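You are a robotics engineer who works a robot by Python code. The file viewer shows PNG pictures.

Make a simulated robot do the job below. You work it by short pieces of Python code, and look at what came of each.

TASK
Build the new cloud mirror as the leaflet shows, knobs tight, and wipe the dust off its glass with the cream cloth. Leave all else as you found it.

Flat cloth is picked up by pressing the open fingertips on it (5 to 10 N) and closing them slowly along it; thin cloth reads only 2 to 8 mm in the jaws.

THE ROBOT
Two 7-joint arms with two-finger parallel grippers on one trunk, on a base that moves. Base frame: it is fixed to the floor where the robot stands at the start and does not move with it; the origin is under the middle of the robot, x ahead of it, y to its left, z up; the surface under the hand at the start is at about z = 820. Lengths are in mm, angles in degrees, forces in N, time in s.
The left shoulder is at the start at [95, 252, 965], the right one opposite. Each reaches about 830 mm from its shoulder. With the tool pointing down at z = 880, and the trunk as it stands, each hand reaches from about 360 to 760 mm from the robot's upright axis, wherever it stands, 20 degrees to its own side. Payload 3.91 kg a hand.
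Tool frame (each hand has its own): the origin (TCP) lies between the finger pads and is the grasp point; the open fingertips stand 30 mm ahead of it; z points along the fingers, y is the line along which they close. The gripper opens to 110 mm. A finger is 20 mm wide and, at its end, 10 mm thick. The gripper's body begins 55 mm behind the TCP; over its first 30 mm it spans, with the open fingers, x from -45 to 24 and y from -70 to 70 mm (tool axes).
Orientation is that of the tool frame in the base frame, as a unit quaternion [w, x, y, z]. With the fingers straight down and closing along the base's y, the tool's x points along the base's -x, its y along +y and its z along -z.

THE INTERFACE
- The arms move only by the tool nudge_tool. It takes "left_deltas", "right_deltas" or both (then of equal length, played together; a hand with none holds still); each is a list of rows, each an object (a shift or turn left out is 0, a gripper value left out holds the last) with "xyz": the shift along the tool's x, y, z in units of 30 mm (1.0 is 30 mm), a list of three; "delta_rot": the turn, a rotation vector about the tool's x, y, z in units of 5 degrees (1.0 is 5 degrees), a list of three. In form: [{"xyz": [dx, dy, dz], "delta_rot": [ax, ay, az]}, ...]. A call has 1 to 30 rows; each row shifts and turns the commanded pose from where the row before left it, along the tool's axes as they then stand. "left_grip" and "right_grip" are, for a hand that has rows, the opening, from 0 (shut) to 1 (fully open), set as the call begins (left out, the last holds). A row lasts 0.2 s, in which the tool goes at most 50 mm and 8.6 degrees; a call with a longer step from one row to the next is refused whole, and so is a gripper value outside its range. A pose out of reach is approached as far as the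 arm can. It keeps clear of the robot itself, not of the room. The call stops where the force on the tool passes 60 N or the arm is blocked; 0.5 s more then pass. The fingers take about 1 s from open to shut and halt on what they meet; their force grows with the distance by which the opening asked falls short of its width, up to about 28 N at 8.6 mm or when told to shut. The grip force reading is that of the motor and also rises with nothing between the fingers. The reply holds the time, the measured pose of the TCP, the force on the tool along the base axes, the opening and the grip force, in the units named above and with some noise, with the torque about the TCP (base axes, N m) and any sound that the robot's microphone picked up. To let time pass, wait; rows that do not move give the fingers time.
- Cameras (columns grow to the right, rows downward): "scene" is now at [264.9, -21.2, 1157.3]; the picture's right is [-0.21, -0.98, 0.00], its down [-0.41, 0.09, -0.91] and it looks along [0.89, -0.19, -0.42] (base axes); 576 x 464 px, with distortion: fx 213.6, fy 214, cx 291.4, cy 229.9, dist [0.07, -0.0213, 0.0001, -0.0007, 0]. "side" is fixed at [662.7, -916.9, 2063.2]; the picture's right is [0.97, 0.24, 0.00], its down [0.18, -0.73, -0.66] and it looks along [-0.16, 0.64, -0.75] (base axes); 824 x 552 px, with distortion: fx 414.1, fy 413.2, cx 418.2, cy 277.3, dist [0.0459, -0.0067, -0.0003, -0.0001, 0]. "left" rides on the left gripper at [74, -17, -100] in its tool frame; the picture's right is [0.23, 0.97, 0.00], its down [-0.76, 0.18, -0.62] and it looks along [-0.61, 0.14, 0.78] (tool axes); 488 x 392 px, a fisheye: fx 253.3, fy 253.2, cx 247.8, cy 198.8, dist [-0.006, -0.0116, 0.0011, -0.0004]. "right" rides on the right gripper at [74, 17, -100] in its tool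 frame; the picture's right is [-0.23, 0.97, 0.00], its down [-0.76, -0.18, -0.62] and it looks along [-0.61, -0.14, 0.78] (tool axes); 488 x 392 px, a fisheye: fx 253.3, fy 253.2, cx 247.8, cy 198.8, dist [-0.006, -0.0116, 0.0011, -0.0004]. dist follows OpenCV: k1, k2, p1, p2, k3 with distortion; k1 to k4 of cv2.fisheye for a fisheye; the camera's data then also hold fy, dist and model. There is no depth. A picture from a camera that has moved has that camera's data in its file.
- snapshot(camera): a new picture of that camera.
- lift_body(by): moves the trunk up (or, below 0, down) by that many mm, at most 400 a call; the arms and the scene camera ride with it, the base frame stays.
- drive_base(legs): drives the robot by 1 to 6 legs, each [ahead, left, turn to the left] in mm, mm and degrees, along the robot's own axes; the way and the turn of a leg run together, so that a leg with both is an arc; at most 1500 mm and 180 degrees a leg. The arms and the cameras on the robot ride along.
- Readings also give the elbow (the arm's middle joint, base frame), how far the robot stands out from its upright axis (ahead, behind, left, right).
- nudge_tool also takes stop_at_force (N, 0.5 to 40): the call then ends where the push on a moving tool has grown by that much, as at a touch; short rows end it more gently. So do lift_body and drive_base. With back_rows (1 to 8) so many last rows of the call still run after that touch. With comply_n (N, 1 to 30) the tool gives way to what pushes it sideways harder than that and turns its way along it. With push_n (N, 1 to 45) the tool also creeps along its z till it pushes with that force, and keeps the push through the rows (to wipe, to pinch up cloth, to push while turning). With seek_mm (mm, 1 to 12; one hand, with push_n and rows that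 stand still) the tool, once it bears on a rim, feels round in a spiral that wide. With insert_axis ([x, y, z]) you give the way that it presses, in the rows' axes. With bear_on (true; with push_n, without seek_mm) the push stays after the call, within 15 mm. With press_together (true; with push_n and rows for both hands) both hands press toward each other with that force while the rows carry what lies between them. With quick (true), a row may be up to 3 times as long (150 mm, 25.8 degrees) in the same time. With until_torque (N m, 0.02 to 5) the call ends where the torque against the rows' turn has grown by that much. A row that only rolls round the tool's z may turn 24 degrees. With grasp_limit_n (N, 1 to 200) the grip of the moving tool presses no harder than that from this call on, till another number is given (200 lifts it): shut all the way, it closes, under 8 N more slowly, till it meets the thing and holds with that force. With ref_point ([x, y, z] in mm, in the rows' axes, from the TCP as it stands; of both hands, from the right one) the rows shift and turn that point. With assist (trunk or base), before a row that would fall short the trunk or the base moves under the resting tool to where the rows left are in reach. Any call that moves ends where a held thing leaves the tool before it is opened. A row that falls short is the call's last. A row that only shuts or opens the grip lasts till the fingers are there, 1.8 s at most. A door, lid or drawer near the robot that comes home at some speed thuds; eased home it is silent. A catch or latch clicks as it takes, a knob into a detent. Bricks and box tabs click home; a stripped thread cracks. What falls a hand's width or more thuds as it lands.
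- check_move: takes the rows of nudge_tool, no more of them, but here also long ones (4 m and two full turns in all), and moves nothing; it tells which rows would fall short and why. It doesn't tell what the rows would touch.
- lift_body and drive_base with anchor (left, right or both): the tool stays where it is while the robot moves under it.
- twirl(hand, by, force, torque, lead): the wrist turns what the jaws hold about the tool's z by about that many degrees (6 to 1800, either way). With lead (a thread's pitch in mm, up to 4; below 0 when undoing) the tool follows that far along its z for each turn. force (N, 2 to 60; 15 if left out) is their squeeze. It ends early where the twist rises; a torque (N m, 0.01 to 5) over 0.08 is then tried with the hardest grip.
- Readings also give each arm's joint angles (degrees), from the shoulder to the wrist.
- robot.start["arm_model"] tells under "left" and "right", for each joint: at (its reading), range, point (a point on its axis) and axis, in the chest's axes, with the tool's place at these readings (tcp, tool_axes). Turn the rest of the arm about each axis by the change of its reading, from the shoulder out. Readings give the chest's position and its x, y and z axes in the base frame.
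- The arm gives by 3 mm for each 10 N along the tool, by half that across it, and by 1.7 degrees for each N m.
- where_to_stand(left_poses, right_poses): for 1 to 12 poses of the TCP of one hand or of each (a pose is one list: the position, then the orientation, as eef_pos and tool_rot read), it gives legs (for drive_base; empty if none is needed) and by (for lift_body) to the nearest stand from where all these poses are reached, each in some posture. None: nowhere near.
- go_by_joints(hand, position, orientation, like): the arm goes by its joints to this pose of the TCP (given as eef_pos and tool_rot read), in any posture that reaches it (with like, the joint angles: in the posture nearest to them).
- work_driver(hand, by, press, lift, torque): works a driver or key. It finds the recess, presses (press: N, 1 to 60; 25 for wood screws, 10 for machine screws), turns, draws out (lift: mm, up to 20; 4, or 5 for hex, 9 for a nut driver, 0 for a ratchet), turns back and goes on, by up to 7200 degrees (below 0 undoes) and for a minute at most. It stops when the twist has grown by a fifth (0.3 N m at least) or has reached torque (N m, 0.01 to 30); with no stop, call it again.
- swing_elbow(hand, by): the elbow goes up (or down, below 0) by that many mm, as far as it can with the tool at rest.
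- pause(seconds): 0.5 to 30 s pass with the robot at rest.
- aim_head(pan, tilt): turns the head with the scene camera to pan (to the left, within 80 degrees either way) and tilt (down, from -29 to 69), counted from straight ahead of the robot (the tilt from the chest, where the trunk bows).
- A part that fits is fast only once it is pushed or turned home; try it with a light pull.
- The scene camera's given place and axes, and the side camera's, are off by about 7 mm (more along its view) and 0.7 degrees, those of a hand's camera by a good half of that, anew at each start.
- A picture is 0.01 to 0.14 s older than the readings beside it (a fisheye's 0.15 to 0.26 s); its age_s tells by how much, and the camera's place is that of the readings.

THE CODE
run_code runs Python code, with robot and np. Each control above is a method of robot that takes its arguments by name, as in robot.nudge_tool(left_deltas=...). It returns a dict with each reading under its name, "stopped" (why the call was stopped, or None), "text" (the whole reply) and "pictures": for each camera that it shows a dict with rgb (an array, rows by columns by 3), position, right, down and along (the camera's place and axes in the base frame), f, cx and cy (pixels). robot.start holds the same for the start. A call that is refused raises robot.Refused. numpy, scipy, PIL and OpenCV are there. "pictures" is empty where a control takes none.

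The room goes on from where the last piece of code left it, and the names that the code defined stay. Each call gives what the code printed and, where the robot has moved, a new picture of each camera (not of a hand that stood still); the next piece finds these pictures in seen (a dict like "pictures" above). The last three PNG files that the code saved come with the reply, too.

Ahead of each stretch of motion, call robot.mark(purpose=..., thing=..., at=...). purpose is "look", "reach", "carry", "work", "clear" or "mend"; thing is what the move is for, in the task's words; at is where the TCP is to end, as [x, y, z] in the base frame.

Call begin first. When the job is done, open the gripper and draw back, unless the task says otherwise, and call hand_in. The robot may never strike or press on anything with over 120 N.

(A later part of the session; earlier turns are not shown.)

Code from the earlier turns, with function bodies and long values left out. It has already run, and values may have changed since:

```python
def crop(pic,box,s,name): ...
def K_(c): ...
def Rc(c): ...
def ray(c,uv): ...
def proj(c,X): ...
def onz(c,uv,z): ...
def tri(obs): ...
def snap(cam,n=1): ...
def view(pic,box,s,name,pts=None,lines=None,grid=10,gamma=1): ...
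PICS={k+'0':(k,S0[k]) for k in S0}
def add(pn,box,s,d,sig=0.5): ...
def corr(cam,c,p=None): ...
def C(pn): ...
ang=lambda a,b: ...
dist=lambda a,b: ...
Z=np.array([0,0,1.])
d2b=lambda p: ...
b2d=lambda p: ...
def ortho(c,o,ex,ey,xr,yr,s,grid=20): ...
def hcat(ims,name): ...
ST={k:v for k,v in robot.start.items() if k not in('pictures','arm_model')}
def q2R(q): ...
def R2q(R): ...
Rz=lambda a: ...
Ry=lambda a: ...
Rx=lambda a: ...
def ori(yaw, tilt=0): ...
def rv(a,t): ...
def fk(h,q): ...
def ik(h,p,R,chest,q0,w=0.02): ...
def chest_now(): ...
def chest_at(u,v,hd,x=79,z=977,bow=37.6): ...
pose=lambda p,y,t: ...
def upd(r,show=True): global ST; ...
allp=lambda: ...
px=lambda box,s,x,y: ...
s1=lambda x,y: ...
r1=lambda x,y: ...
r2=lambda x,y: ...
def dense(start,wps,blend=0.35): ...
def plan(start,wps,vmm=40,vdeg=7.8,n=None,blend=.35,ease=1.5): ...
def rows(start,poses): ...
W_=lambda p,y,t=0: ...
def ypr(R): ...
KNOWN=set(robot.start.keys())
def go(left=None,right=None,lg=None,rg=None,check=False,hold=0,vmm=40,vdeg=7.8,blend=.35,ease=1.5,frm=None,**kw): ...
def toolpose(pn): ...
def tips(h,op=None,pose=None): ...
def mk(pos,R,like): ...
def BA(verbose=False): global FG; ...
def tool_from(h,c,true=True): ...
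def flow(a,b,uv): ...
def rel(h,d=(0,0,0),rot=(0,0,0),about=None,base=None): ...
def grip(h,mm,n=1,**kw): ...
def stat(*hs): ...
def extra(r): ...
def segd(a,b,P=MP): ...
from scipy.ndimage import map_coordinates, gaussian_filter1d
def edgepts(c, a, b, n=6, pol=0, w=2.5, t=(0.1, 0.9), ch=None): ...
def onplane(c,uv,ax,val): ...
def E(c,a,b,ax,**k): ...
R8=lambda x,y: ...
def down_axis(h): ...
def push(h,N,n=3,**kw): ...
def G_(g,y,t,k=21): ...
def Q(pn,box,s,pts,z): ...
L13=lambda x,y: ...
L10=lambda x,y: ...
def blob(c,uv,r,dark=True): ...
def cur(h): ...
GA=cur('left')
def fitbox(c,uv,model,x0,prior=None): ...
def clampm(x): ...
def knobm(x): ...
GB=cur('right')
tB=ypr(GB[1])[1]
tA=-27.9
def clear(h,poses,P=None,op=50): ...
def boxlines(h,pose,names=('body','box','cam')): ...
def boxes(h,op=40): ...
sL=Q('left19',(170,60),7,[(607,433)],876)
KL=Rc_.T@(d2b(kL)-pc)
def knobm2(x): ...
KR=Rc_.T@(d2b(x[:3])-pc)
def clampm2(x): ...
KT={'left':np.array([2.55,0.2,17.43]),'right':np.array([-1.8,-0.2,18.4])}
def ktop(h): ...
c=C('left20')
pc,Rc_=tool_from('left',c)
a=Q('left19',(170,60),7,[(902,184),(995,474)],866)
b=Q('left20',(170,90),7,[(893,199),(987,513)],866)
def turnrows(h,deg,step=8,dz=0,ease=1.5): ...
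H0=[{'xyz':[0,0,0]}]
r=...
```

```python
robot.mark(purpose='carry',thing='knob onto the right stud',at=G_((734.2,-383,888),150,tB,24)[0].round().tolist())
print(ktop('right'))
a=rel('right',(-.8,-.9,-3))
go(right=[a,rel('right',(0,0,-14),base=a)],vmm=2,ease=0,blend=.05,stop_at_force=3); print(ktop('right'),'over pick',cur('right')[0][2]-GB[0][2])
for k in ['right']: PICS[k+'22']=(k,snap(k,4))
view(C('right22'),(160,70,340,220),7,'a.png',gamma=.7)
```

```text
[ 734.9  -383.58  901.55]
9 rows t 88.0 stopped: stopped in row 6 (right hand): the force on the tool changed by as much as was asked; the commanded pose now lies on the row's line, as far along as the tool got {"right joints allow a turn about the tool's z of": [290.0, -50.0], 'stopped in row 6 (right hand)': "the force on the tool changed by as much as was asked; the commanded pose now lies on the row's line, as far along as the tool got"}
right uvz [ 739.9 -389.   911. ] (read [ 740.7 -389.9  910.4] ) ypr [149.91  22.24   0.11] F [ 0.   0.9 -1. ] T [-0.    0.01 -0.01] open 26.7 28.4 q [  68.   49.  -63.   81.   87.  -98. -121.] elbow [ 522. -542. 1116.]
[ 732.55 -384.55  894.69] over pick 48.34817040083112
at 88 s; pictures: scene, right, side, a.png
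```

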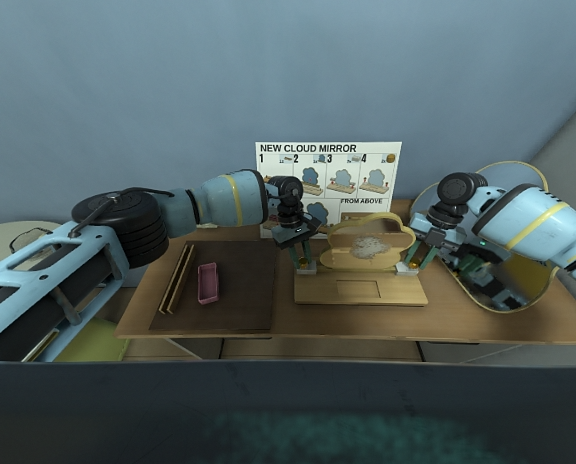

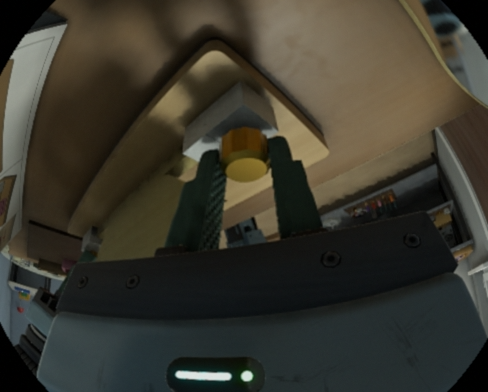

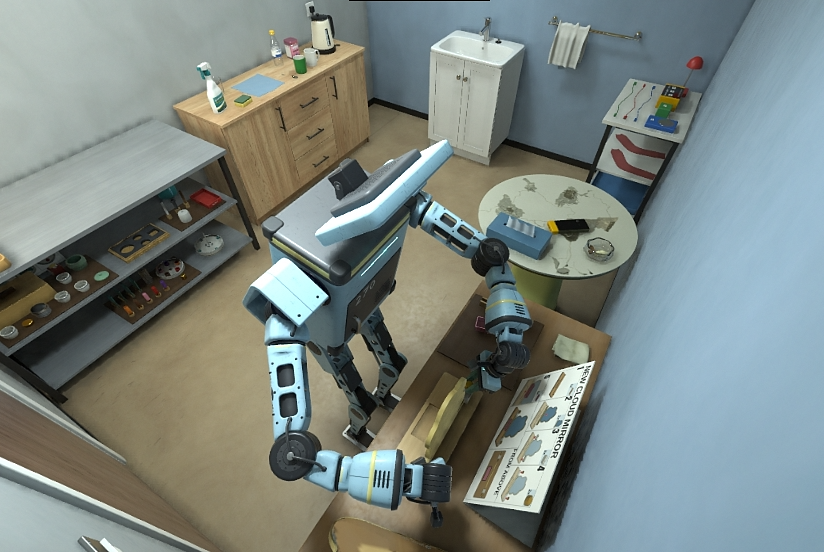

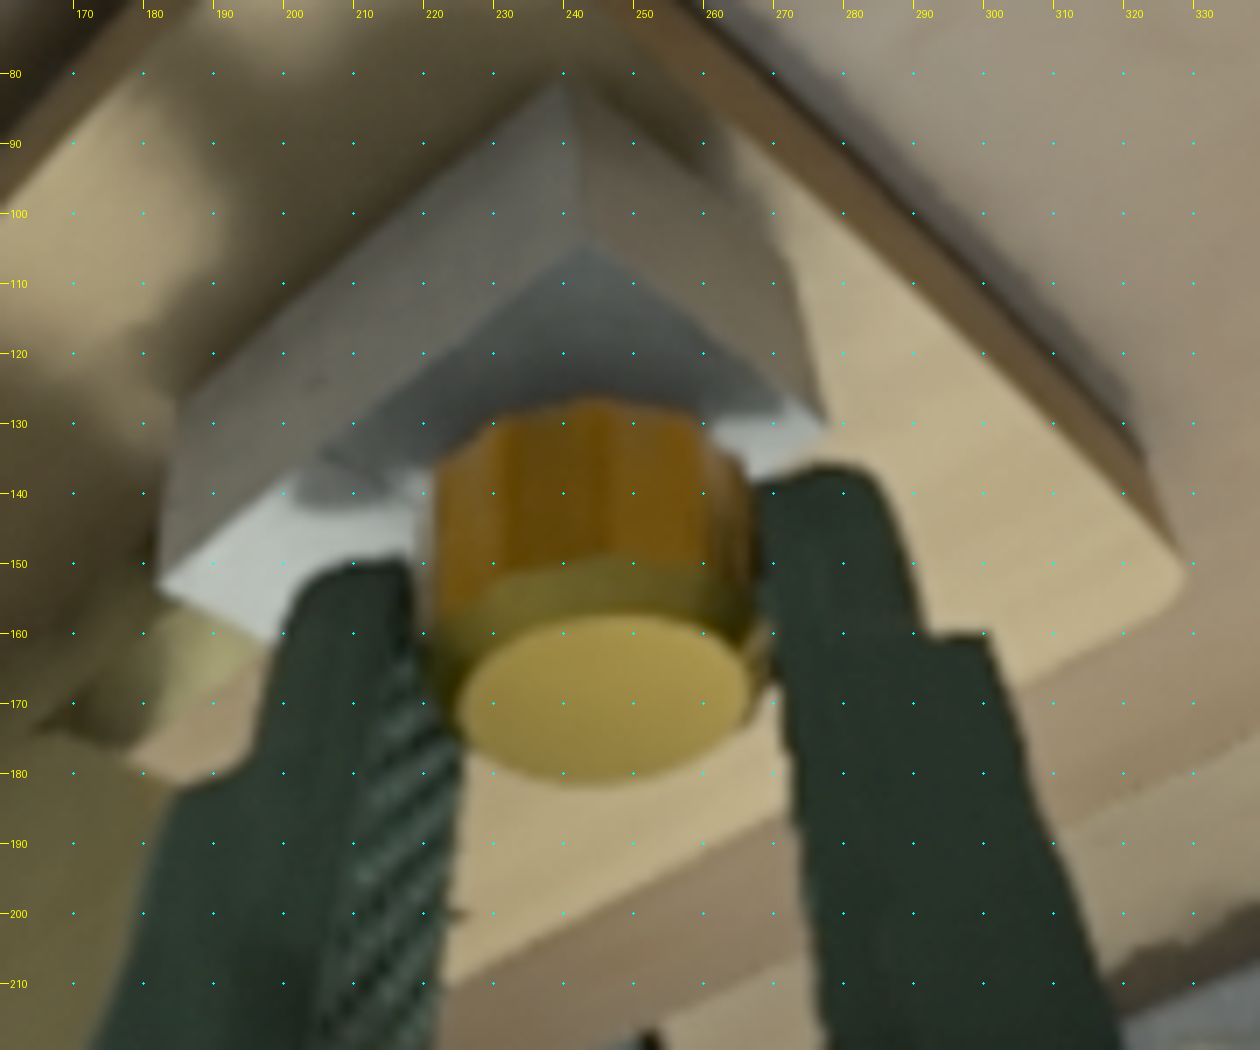

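```python
c=C('right22'); pc,Rc_=tool_from('right',c)
uv=np.array([px((160,70),7,*p) for p in [(586,243),(831,428),(156,587),(570,72),(176,402)]])
x=fitbox(c,uv,lambda x:clampm2(x)[:5],[734,-383,866,90],lambda x:[(x[2]-866.5)/.3]); print('knob',b2d(pc+Rc_@KR))
robot.mark(purpose='work',thing='right knob, screwed onto its stud',at=G_((734.2,-383,884),30,tB,24)[0].round().tolist())
push('right',5,4); print(ktop('right'),'over pick',cur('right')[0][2]-GB[0][2])
```

```text
[ 732.05 -384.02  866.36   90.2 ] res [ 0.4 -1.2  1.   0.7 -0.5  0.2 -0.3 -0.3 -0.9  1.6 -0.5]
knob [ 731.85 -383.48  895.36]
t 88.9 stopped: None {'left_mean force': [1.25, -0.78, -0.68], 'right_mean force': [-1.9, 0.75, 3.48], "right joints allow a turn about the tool's z of": [290.0, -50.0]}
right uvz [ 740.1 -388.9  910.4] (read [ 740.7 -389.6  910. ] ) ypr [149.95  22.42   0.14] F [-2.9 -0.1  5. ] T [0.07 0.1  0.01] open 26.7 28.3 q [  68.   49.  -63.   81.   87.  -98. -122.] elbow [ 522. -542. 1118.]
[ 732.68 -384.44  894.07] over pick 47.69957992035256
at 89 s; pictures: scene, side
```

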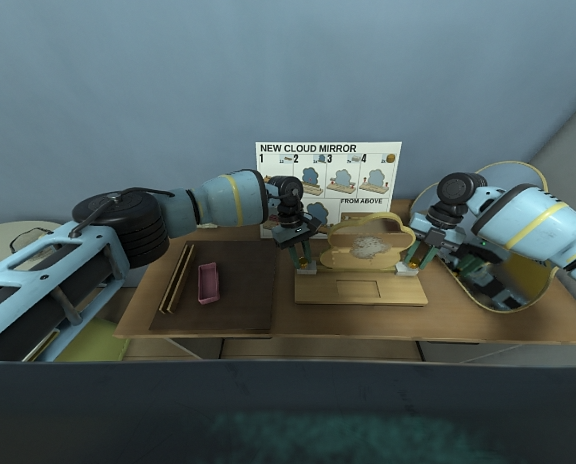

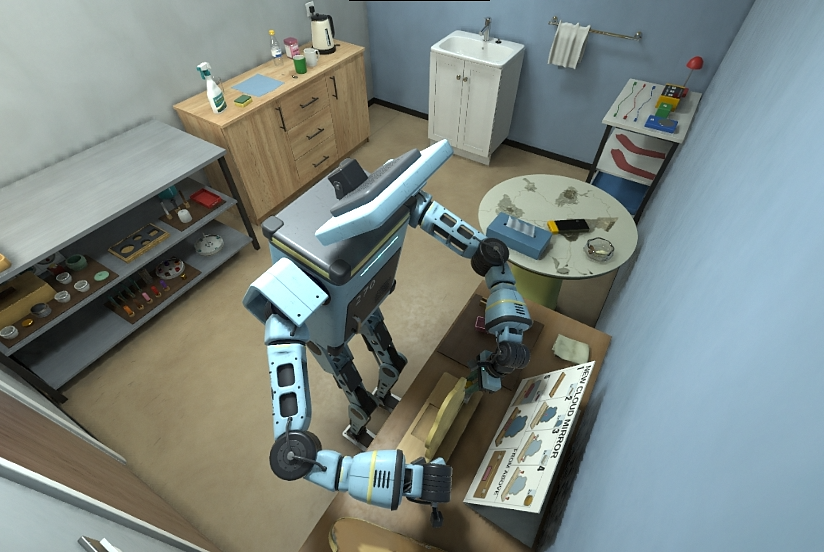

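```python
r=upd(robot.nudge_tool(right_deltas=turnrows('right',-120,7)+H0*2,ref_point=KT['right'].tolist(),push_n=5,insert_axis=down_axis('right'),until_torque=.3),False); extra(r); stat(); print(ktop('right'),'over pick',cur('right')[0][2]-GB[0][2],cur('left')[0][2]-GA[0][2])
for k in ['right','scene']: PICS[k+'23']=(k,snap(k,4))
view(C('right23'),(160,70,340,220),7,'a.png',gamma=.7)
view(C('right23'),(370,140,488,260),8,'b.png',gamma=.6,pts=allp())
```

```text
t 93.3 stopped: None {'left_mean force': [0.95, -2.31, -0.26], 'right_mean force': [0.94, 1.89, 4.28], "right joints allow a turn about the tool's z of": [230.0, -190.0]}
left uvz [743.3 -75.  902.2] (read [742.7 -74.6 901.8] ) ypr [ 29.85 -28.01  -0.2 ] F [ 1.2 -1.5  0.1] T [0.   0.02 0.02] open 26.5 28.3 q [ 86.   6. -95.  61. -73.  80. -99.] elbow [ 632.  203. 1147.]
right uvz [ 726.7 -387.4  905.5] (read [ 727.2 -388.7  905.8] ) ypr [29.81 23.19 -0.11] F [0.  1.9 5.4] T [0.01 0.06 0.03] open 26.2 28.3 q [ 45.  66. -50. 114.  60. -62.  13.] elbow [ 416. -606. 1120.]
[ 734.56 -383.13  889.32] over pick 42.82493404713273 42.541362810104374
at 93 s; pictures: scene, right, side, a.png, b.png
```

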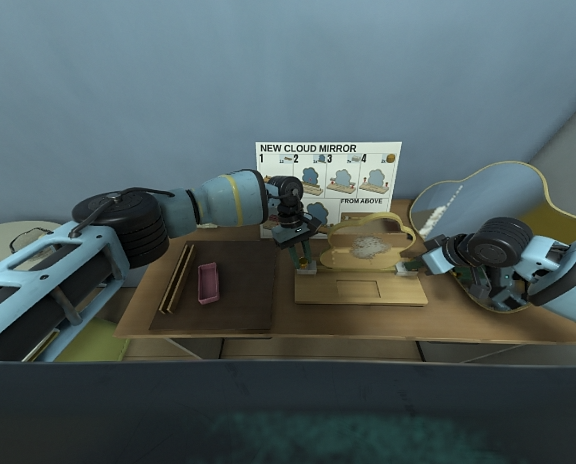

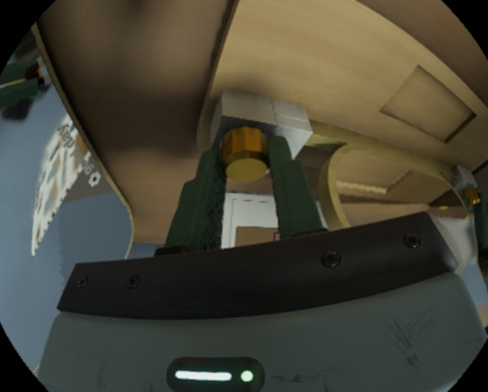

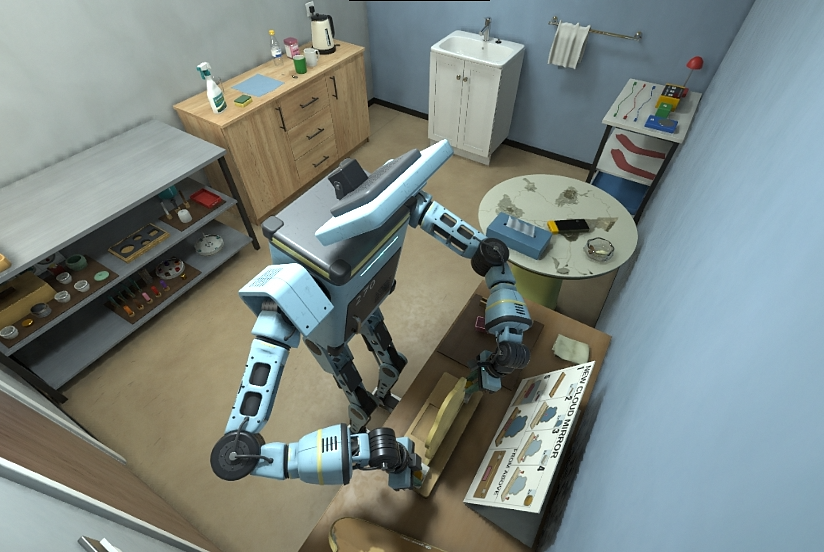

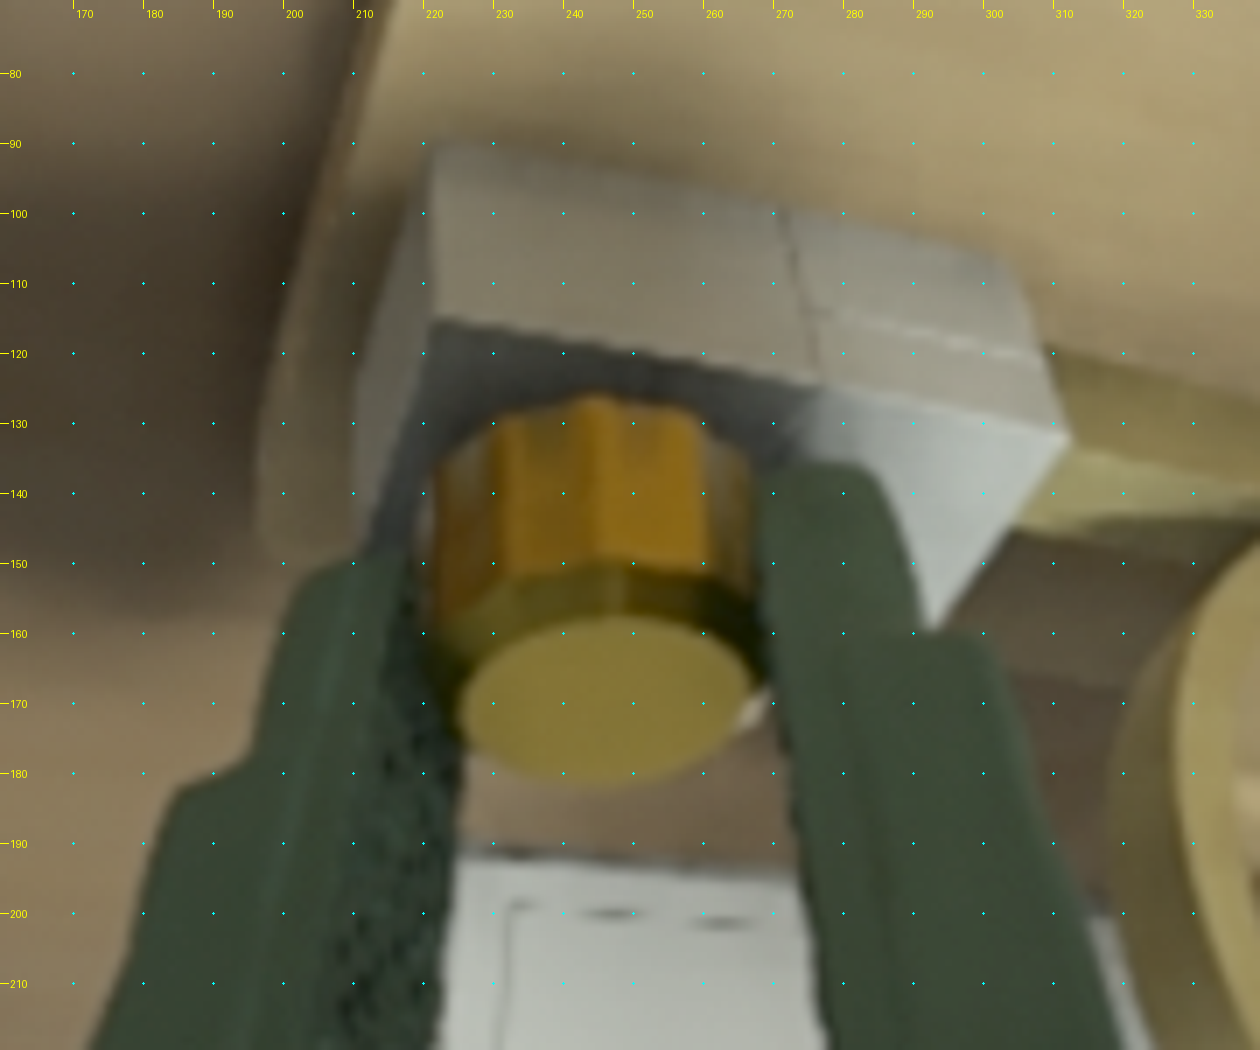

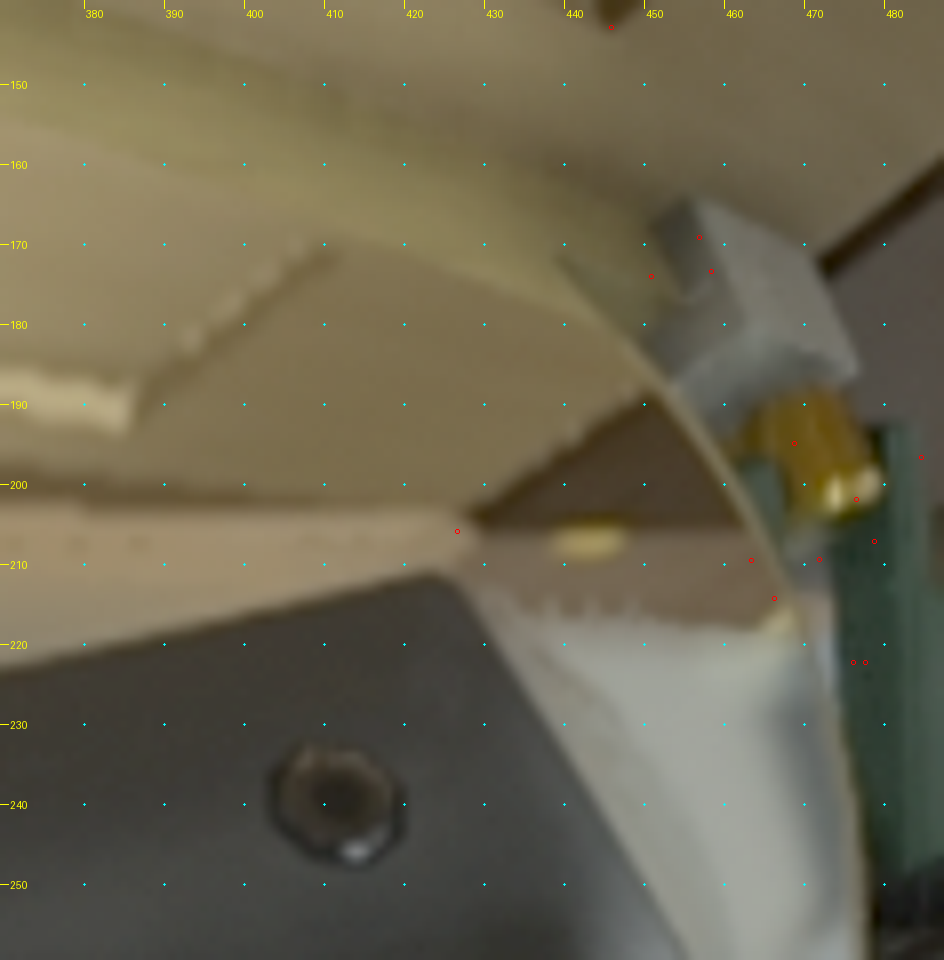

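```python
TILT={'left':-28,'right':22.3}; AX150={'left':np.array([733.7,-80.2]),'right':np.array([733.0,-384.0])}
KT['left']=KT['left']+ori(0,-28).T@np.array([0,0,-1.0]); KZ={'left':888.0,'right':889.3}
def Kpose(h,y,z,ax):
    R=ori(y,TILT[h]); return d2b([*ax,z])-R@KT[h],R
def ew(n,e=1.5):
    k=np.arange(n)+.5; w=np.minimum(1,np.minimum(k,n-k)/e+.15); return np.cumsum(w)/w.sum()
def grips(hs,mm,**kw):
    A={}
    for h in hs: A[h+'_deltas']=H0; A[h+'_grip']=mm/110
    return upd(robot.nudge_tool(**A,**kw),False)
def brief(tag,r,hs):
    snd={k:v for k,v in r.items() if k not in KNOWN and 'allow' not in k and 'mean' not in k and not k.startswith('stopped')}
    print(tag,'t',r['time'],r['stopped'] or '',snd or '')
    for h in hs: print('   ',h,'knob',ktop(h).round(1),'ypr',ypr(cur(h)[1]).round(1),'F',b2d(ST[h+'_force']).round(1),'T',b2d(ST[h+'_torque']).round(2),'open',ST[h+'_opening'])
def back(hs,to=150):
    grips(hs,38); A={}; S={h:cur(h) for h in hs}; n=max(int(np.ceil(abs(to-ypr(S[h][1])[0])/8.1+1)) for h in hs)
    for h in hs:
        y0=ypr(S[h][1])[0]; k0=ktop(h); k1=np.r_[AX150[h],KZ[h]]
        A[h+'_deltas']=rows(S[h],[Kpose(h,y0+(to-y0)*s,(k0+(k1-k0)*s)[2],(k0+(k1-k0)*s)[:2]) for s in ew(n)])
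    r=upd(robot.nudge_tool(**A),False); brief('back',r,hs); return r
def fwd(hs,deg=120,pre=.9,dz=.5,tq=.2,step=7.5,hold=0):
    A={}; n=int(np.ceil(deg/step+1))
    for h in hs:
        b0=cur(h); k=ktop(h)
        A[h+'_deltas']=rows(b0,[rel(h,(0,0,-pre-dz*s),(0,0,-deg*s),about=k,base=b0) for s in ew(n)])+H0*hold
    r=upd(robot.nudge_tool(**A,until_torque=tq),False); brief('turn',r,hs); return r
B=['left','right']
robot.mark(purpose='work',thing='both knobs, screwed down',at=Kpose('right',30,885,AX150['right'])[0].round().tolist())
back(B)
for k in ['right','left']: PICS[k+'24']=(k,snap(k,2))
view(C('right24'),(160,70,340,220),5,'a.png',gamma=.7)
view(C('left24'),(160,90,340,240),5,'b.png',gamma=.7)
```

```text
back t 97.9  
    left knob [733.  -79.7 886.4] ypr [150.  -28.2   0.1] F [-0.5 -0.9 -1. ] T [-0.01  0.01  0.  ] open 37.7
    right knob [ 731.9 -384.5  886.7] ypr [149.9  22.7   0.8] F [ 0.3 -0.1 -0.2] T [-0.03 -0.02  0.  ] open 37.4
at 98 s; pictures: scene, right, left, side, a.png, b.png
```

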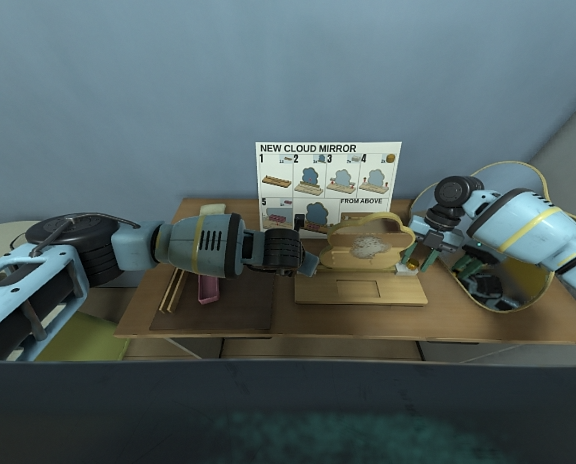

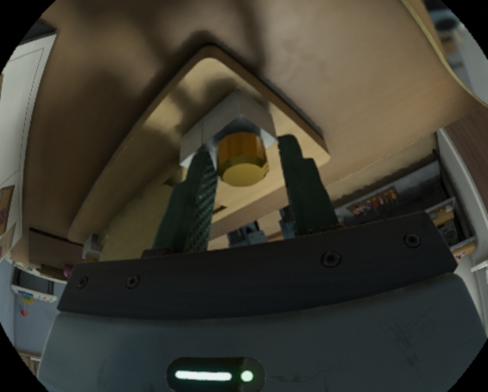

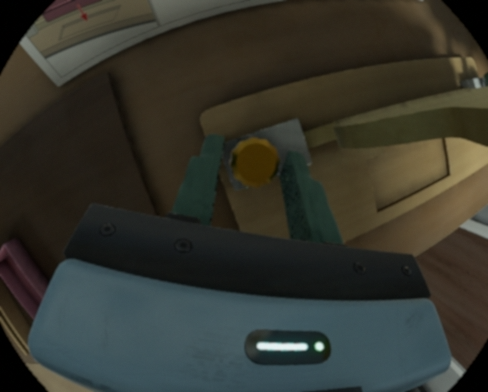

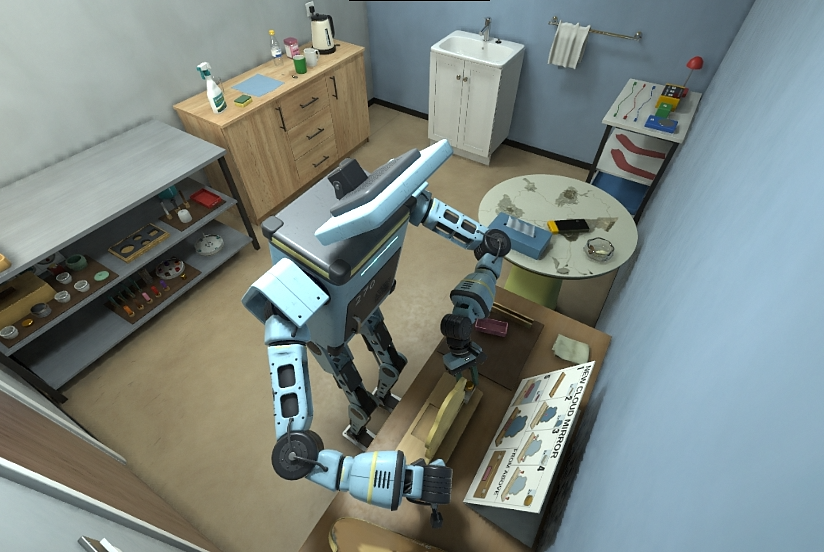

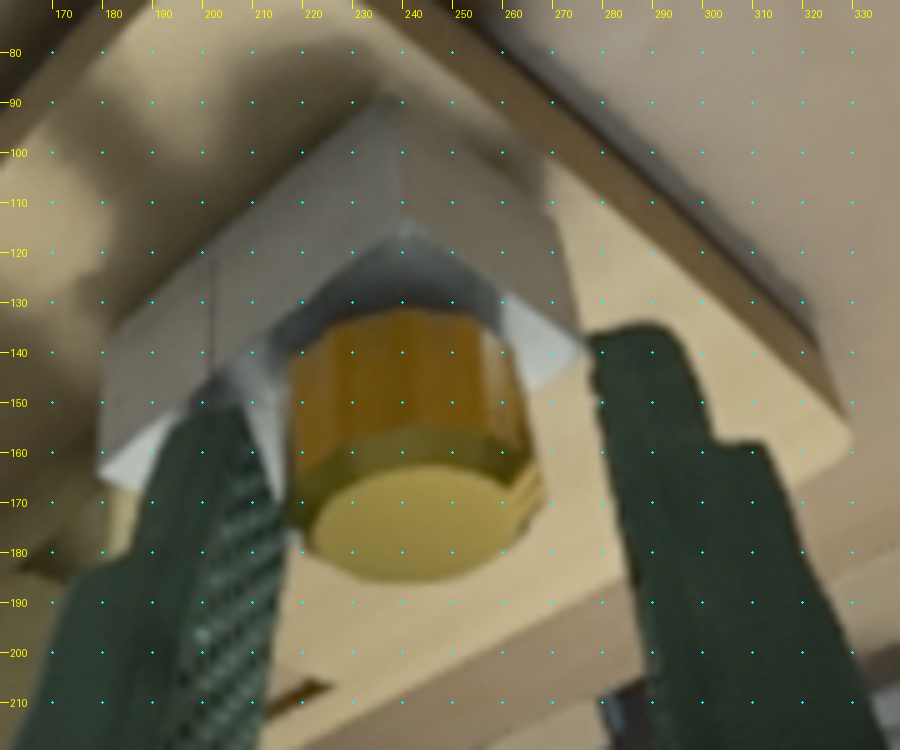

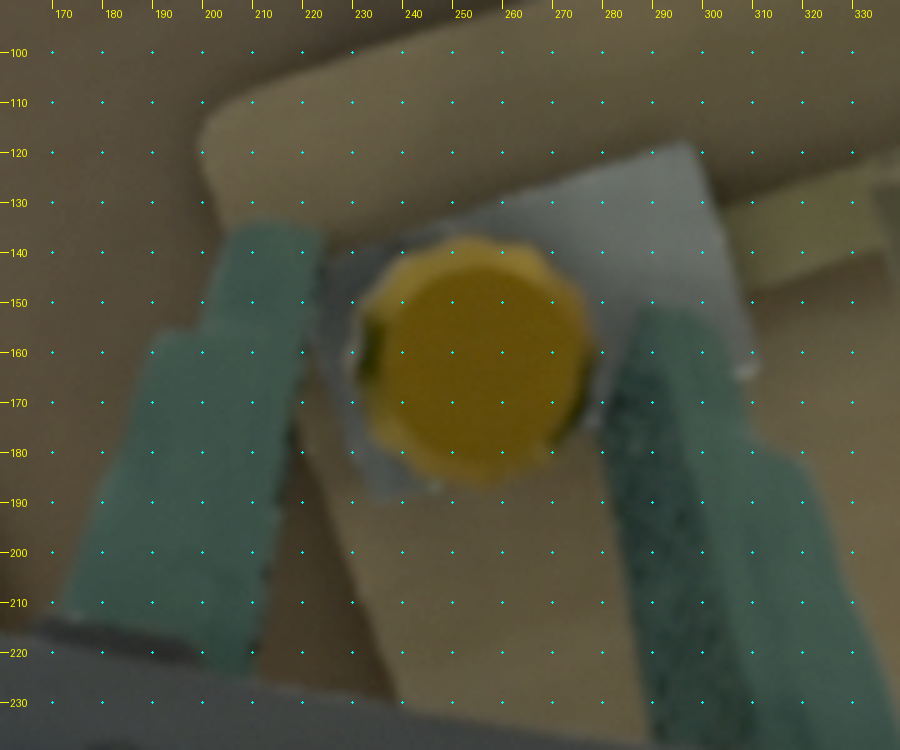

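```python
AX150['right']=np.array([733.0,-383.4]); AX150['left']=np.array([733.6,-80.1])
CMD={h:Kpose(h,150,KZ[h],AX150[h]) for h in B}
r=upd(robot.nudge_tool(**{h+'_deltas':rows(cur(h),[CMD[h]]) for h in B}),False); brief('centre',r,B)
r=grips(B,0); brief('grip',r,B)
def kcmd(h): return b2d(CMD[h][0]+CMD[h][1]@KT[h])
def fwd(hs,deg=120,pre=.7,dz=.5,tq=.2,step=7.5,hold=0):
    A={}; n=int(np.ceil(deg/step+1)); new={}
    for h in hs:
        Ps=[rel(h,(0,0,-pre-dz*s),(0,0,-deg*s),about=kcmd(h),base=CMD[h]) for s in ew(n)]
        A[h+'_deltas']=rows(CMD[h],Ps)+H0*hold; new[h]=Ps[-1]
    r=upd(robot.nudge_tool(**A,until_torque=tq),False); brief('turn',r,hs)
    for h in hs: CMD[h]=cur(h) if r['stopped'] else new[h]
    return r
r=fwd(B,hold=1)
for k in ['right','left']: PICS[k+'25']=(k,snap(k,2))
view(C('right25'),(160,70,340,220),7,'a.png',gamma=.7)
```

```text
centre t 98.5  
    left knob [732.7 -80.1 887.9] ypr [150.1 -27.8   0.3] F [ 0.9  0.3 -1. ] T [-0.03  0.02  0.02] open 37.7
    right knob [ 731.4 -384.3  889.4] ypr [150.3  22.1  -0.3] F [ 1.2 -0.8  0.7] T [-0.02  0.    0.05] open 37.4
grip t 99.0  
    left knob [733.  -80.8 888.1] ypr [150.  -27.7   0.4] F [-1.7 -1.3 -0.7] T [-0.08  0.04 -0.03] open 26.6
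    right knob [ 732.2 -382.8  889.9] ypr [150.4  22.   -0.5] F [2.9 3.3 1.1] T [-0.01 -0.01  0.03] open 26.8
turn t 103.0  
    left knob [733.4 -80.8 887.7] ypr [ 30.1 -28.3   0.5] F [-2.6  0.9  0.1] T [ 0.01  0.15 -0.03] open 26.6
    right knob [ 734.1 -383.   889.1] ypr [30.2 22.8 -0.4] F [2.4 0.2 2.2] T [-0.04 -0.15  0.01] open 26.8
at 103 s; pictures: scene, right, left, side, a.png
```

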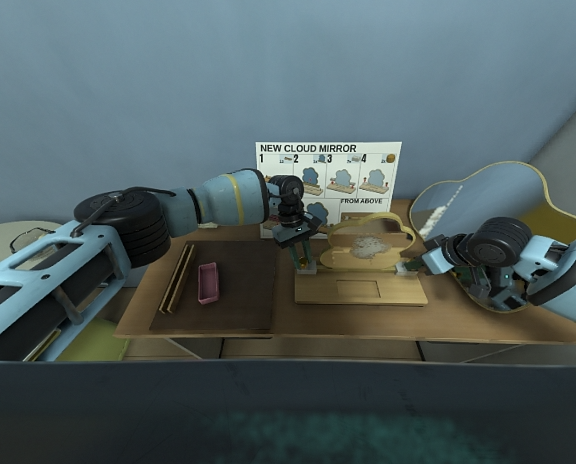

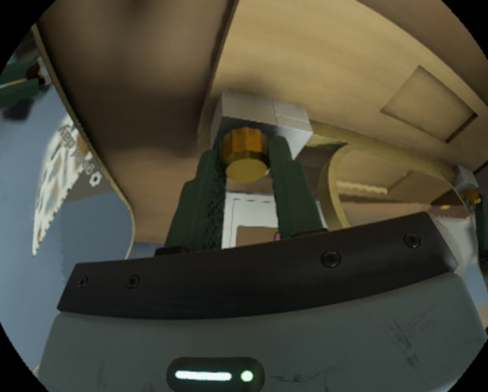

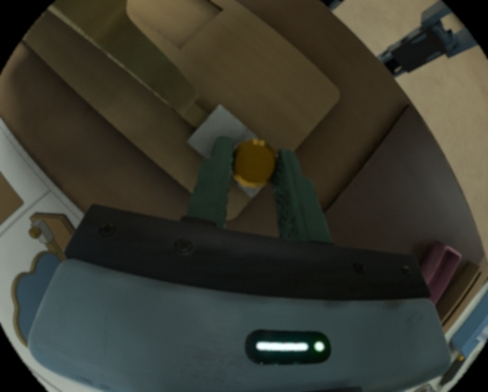

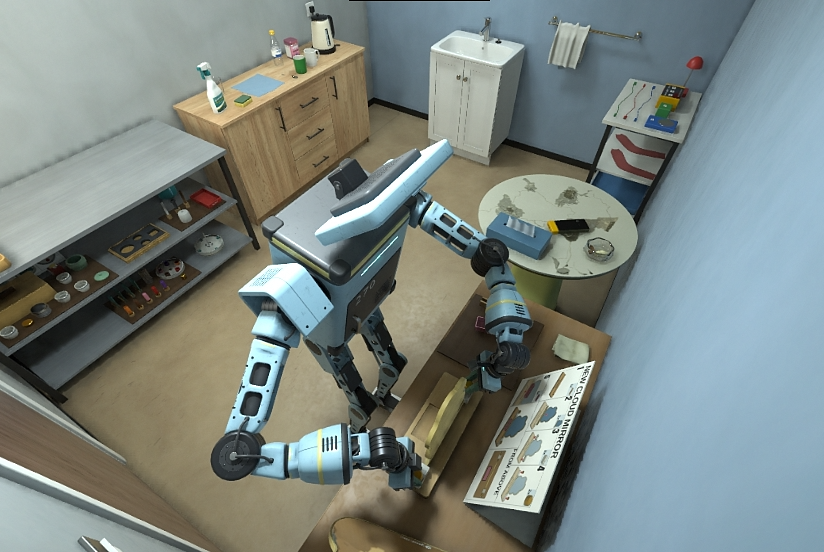

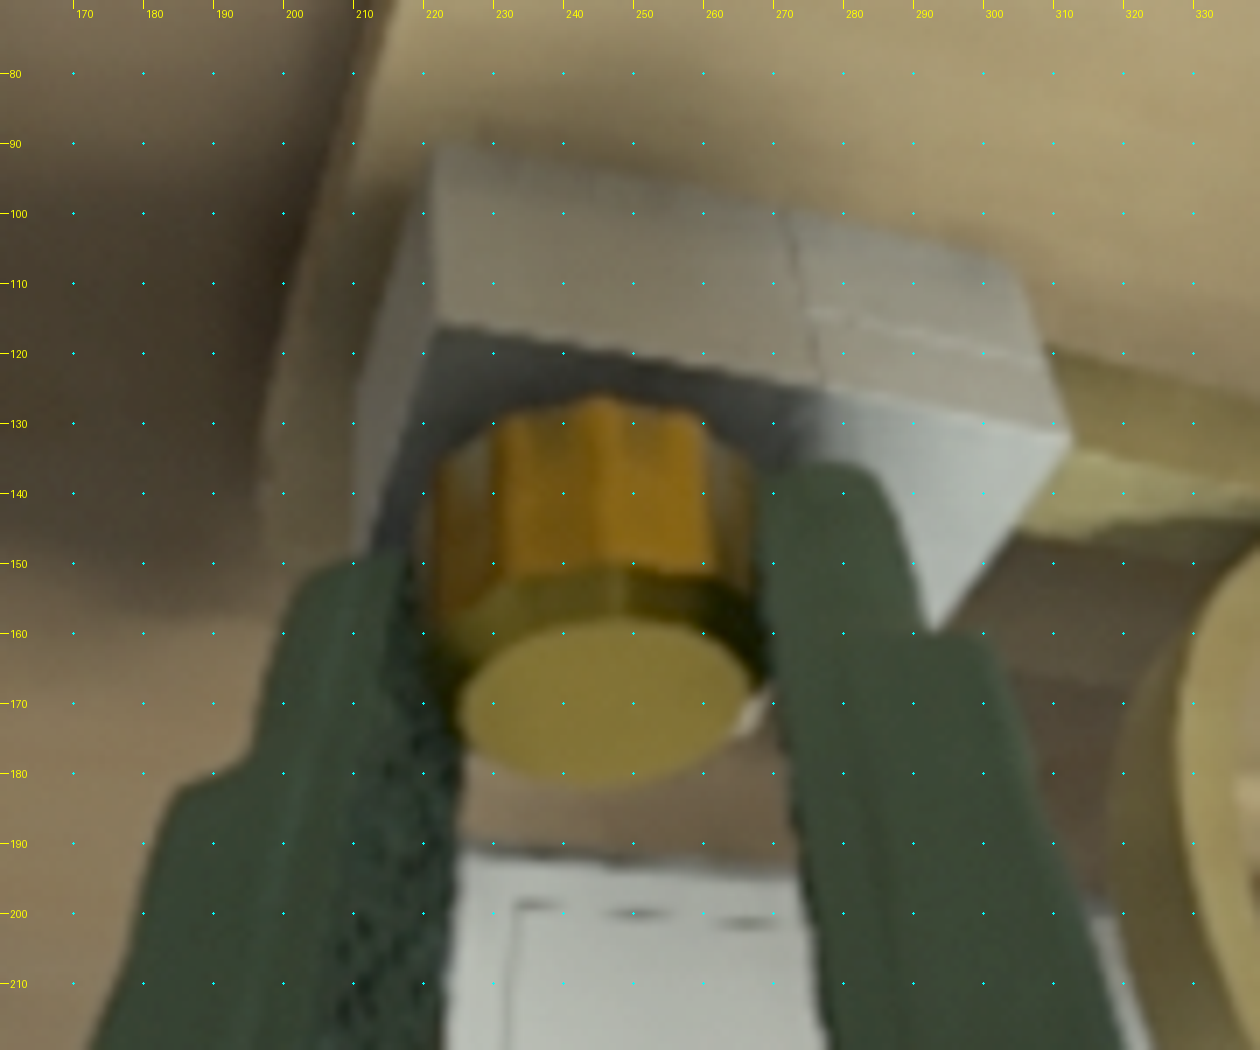

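```python
def back(hs,to=150,up=.7,adj=None):
    grips(hs,38); A={}; n=max(int(np.ceil(abs(to-ypr(CMD[h][1])[0])/8.2+1.1)) for h in hs); new={}
    for h in hs:
        dy=to-ypr(CMD[h][1])[0]; d=np.array([0,0,up])+(adj or {}).get(h,0)
        Ps=[rel(h,d*min(1,s*4),(0,0,dy*s),about=kcmd(h),base=CMD[h]) for s in ew(n)]
        A[h+'_deltas']=rows(CMD[h],Ps); new[h]=Ps[-1]
    r=upd(robot.nudge_tool(**A),False); CMD.update(new); brief('back',r,hs); return r
REFP=np.array([px((160,70),7,*p) for p in [(436,317),(560,337),(680,358),(500,418),(598,395),(693,412)]])
def gap():
    c=snap('right',2); f=flow(PICS['right23'][1],c,REFP)-REFP; print('   gap px',(f[:3,1].mean()-f[3:,1].mean()).round(2)); return c
for i in range(3):
    back(B); grips(B,0); r=fwd(B,dz=.4,hold=1)
    c=gap()
    if r['stopped'] or max(np.linalg.norm(ST[h+'_force']) for h in B)>10: break
view(c,(160,70,340,220),7,'a.png',gamma=.7)
```

```text
back t 107.4  
    left knob [733.7 -80.7 888. ] ypr [150.2 -27.7   0. ] F [ 0.5 -1.2 -0.6] T [-0.02 -0.01 -0.01] open 37.7
    right knob [ 732.8 -383.2  887.5] ypr [150.1  22.3  -0.3] F [ 0.4  1.1 -1. ] T [-0.01  0.03  0.  ] open 37.6
turn t 111.7  
    left knob [733.1 -81.2 888.6] ypr [ 29.9 -28.4   0.5] F [-3.3  1.3  3.1] T [ 0.01  0.11 -0.04] open 27.2
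    right knob [ 733.6 -383.7  888. ] ypr [30.2 22.8 -0.3] F [ 2.8 -0.3  2.7] T [-0.07 -0.16  0.01] open 27.0
   gap px 0.38
back t 116.0  
    left knob [733.7 -80.7 889.2] ypr [149.9 -27.6  -0.1] F [-0.6 -0.5 -0.3] T [ 0.02 -0.04  0.02] open 38.2
    right knob [ 733.7 -383.   888.2] ypr [150.3  21.9  -0. ] F [-0.1  0.6 -1.1] T [-0.01  0.01 -0.01] open 38.6
turn t 120.3  
    left knob [733.3 -80.9 888.2] ypr [ 29.8 -28.4   0.3] F [-2.6  2.5  4. ] T [ 0.06 -0.03 -0.02] open 26.6
    right knob [ 734.2 -382.7  888.2] ypr [30.  22.6 -0.4] F [ 3.7 -2.6  3. ] T [-0.02  0.08 -0.02] open 26.6
   gap px 0.57
back t 124.8  
    left knob [733.  -81.8 888.4] ypr [149.8 -27.8   0.1] F [0.3 0.4 0.1] T [ 0.01  0.01 -0.02] open 37.4
    right knob [ 733.6 -381.6  887.3] ypr [150.5  22.1  -0.3] F [0.7 0.1 0.5] T [-0.03 -0.02  0.02] open 37.8
turn t 129.1  
    left knob [733.1 -80.4 887.5] ypr [ 29.8 -28.3   0.5] F [-3.2  5.4  3.4] T [ 0.07 -0.02 -0.01] open 26.7
    right knob [ 734.3 -383.5  887.8] ypr [30.3 22.6 -0.5] F [ 3.1 -6.7  1. ] T [-0.18  0.06 -0.01] open 26.3
   gap px 0.56
at 129 s; pictures: scene, side, a.png
```

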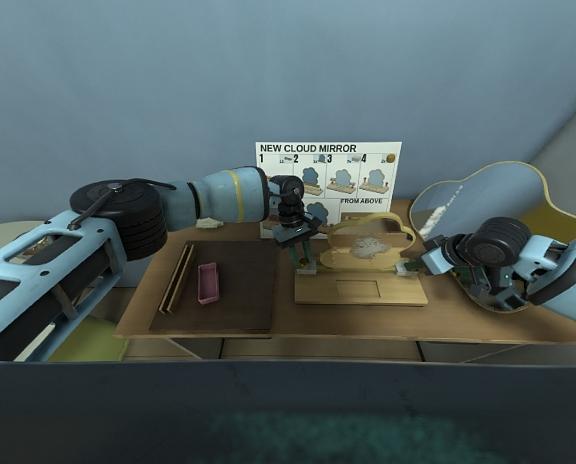

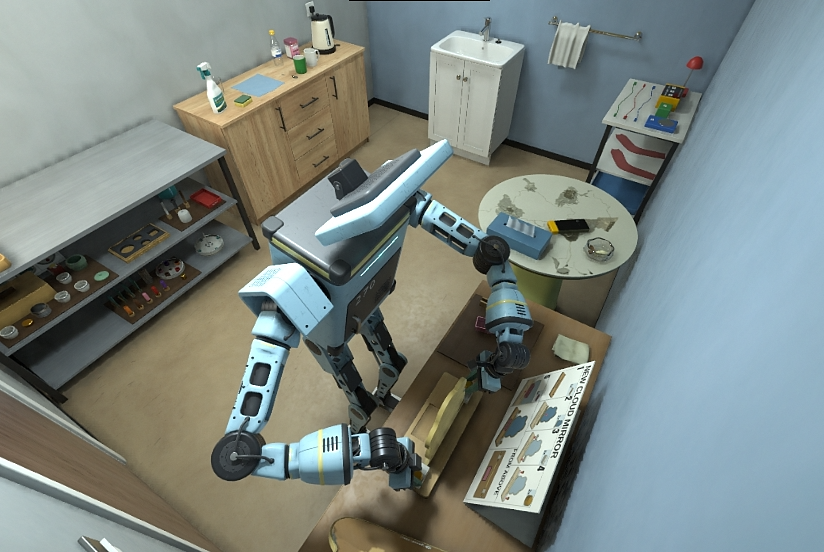

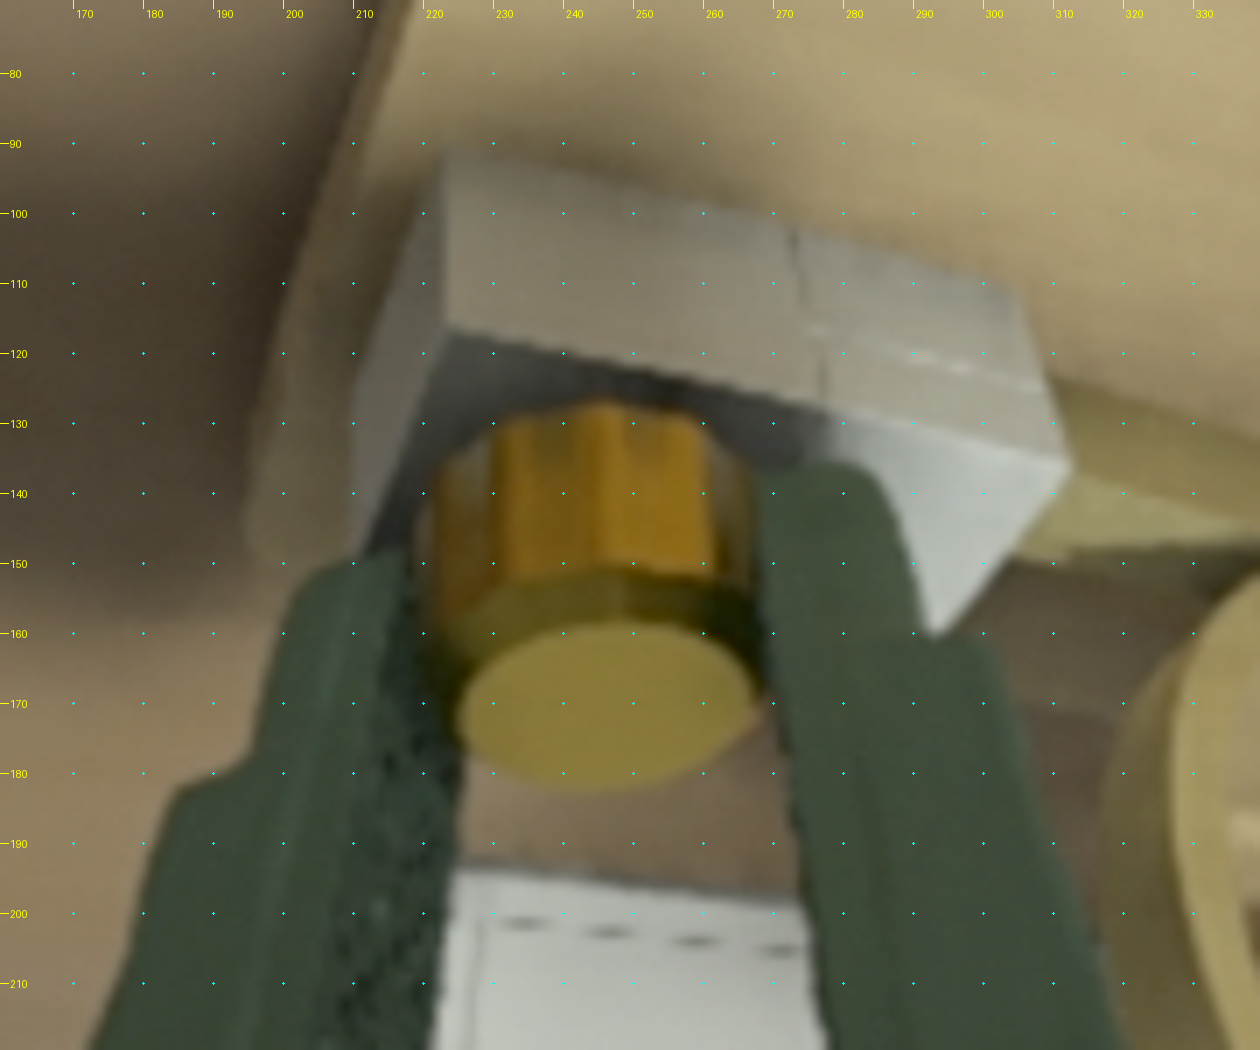

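```python
AX150={'left':np.array([733.3,-80.5]),'right':np.array([733.4,-383.2])}
LAST={'left':np.array([733.0,-81.8,888.4]),'right':np.array([733.6,-381.6,887.3])}
KZ={'left':886.9,'right':887.7}
def gap():
    c=snap('right',3); g=c['rgb'].astype(float)
    col=lambda im:gaussian_filter1d(map_coordinates(im,np.meshgrid(np.arange(112,134,.05),np.arange(244,247.1,.5),indexing='ij'),order=3).mean(1),8,order=1)
    yk=112+.05*col(g[...,0]-g[...,2]).argmax(); yc=112+.05*col(g[...,1]).argmin(); return round(yk-yc,2),c
def gap_of(c):
    g=c['rgb'].astype(float)
    col=lambda im:gaussian_filter1d(map_coordinates(im,np.meshgrid(np.arange(112,134,.05),np.arange(244,247.1,.5),indexing='ij'),order=3).mean(1),8,order=1)
    return round(.05*(col(g[...,0]-g[...,2]).argmax()-col(g[...,1]).argmin()),2)
print([gap_of(PICS[k][1]) for k in ['right23','right25']],gap_of(c))
def cycle(hs,hold=0,dz=.33,**k):
    adj={h:.8*(np.r_[AX150[h],KZ[h]+dz]-LAST[h]) for h in hs}
    back(hs,adj=adj)
    for h in hs: LAST[h]=ktop(h)
    grips(hs,0); r=fwd(hs,dz=dz,hold=hold,**k)
    for h in hs: KZ[h]-=dz
    return r
for i in range(3):
    r=cycle(B,hold=2*(i==2))
    if r['stopped'] or max(np.linalg.norm(ST[h+'_force']) for h in B)>10: break
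g,c=gap(); print('gap px',g)
view(c,(160,70,340,220),7,'a.png',gamma=.7)
```

```text
[np.float64(7.6), np.float64(7.2)] 6.65
back t 133.3  
    left knob [734.1 -81.  887.5] ypr [149.7 -27.7   0.2] F [-0.4 -0.2  0.1] T [0.02 0.05 0.02] open 37.6
    right knob [ 732.6 -382.1  888.2] ypr [150.6  22.1  -0.2] F [0.7 0.4 0.3] T [0.03 0.02 0.  ] open 37.5
turn t 137.9  
    left knob [734.1 -81.3 886.5] ypr [ 29.6 -28.6   0.4] F [-4.7  2.6  4.4] T [-0.05  0.18 -0.02] open 27.1
    right knob [ 734.3 -383.1  888. ] ypr [30.7 22.9 -0.7] F [ 4.  -3.7  0.8] T [-0.11 -0.12  0.  ] open 27.0
back t 142.5  
    left knob [732.9 -80.8 886.6] ypr [149.9 -27.9   0.1] F [0.4 0.4 0. ] T [-0.02  0.02 -0.01] open 38.3
    right knob [ 733.5 -383.9  886.3] ypr [150.7  21.9  -0.3] F [-0.6  0.6  0. ] T [-0.   -0.02  0.01] open 38.0
turn t 146.8  
    left knob [733.7 -80.7 885.7] ypr [ 29.8 -28.1   0.3] F [-0.6  5.3  2.2] T [ 0.04  0.08 -0.02] open 26.2
    right knob [ 734.  -384.   886.5] ypr [30.6 22.4 -0.4] F [-2.3 -5.8  2.3] T [-0.21 -0.07  0.  ] open 26.6
back t 151.0  
    left knob [734.2 -80.5 886.9] ypr [149.8 -27.6   0.5] F [ 0.3 -0.  -0.1] T [-0.01  0.01  0.01] open 37.6
    right knob [ 733.  -381.8  887. ] ypr [150.8  22.1  -0.5] F [0.4 0.  0.1] T [-0.    0.01  0.  ] open 37.4
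turn t 155.4  
    left knob [733.7 -80.2 886.6] ypr [ 29.5 -28.3   0.5] F [-3.3  6.3  3.4] T [ 0.06 -0.   -0.01] open 26.3
    right knob [ 734.1 -382.5  886.6] ypr [30.5 22.5 -0.4] F [ 1.4 -4.3  1.9] T [-0.22  0.03 -0.03] open 26.5
gap px 5.15
at 155 s; pictures: scene, side, a.png
```

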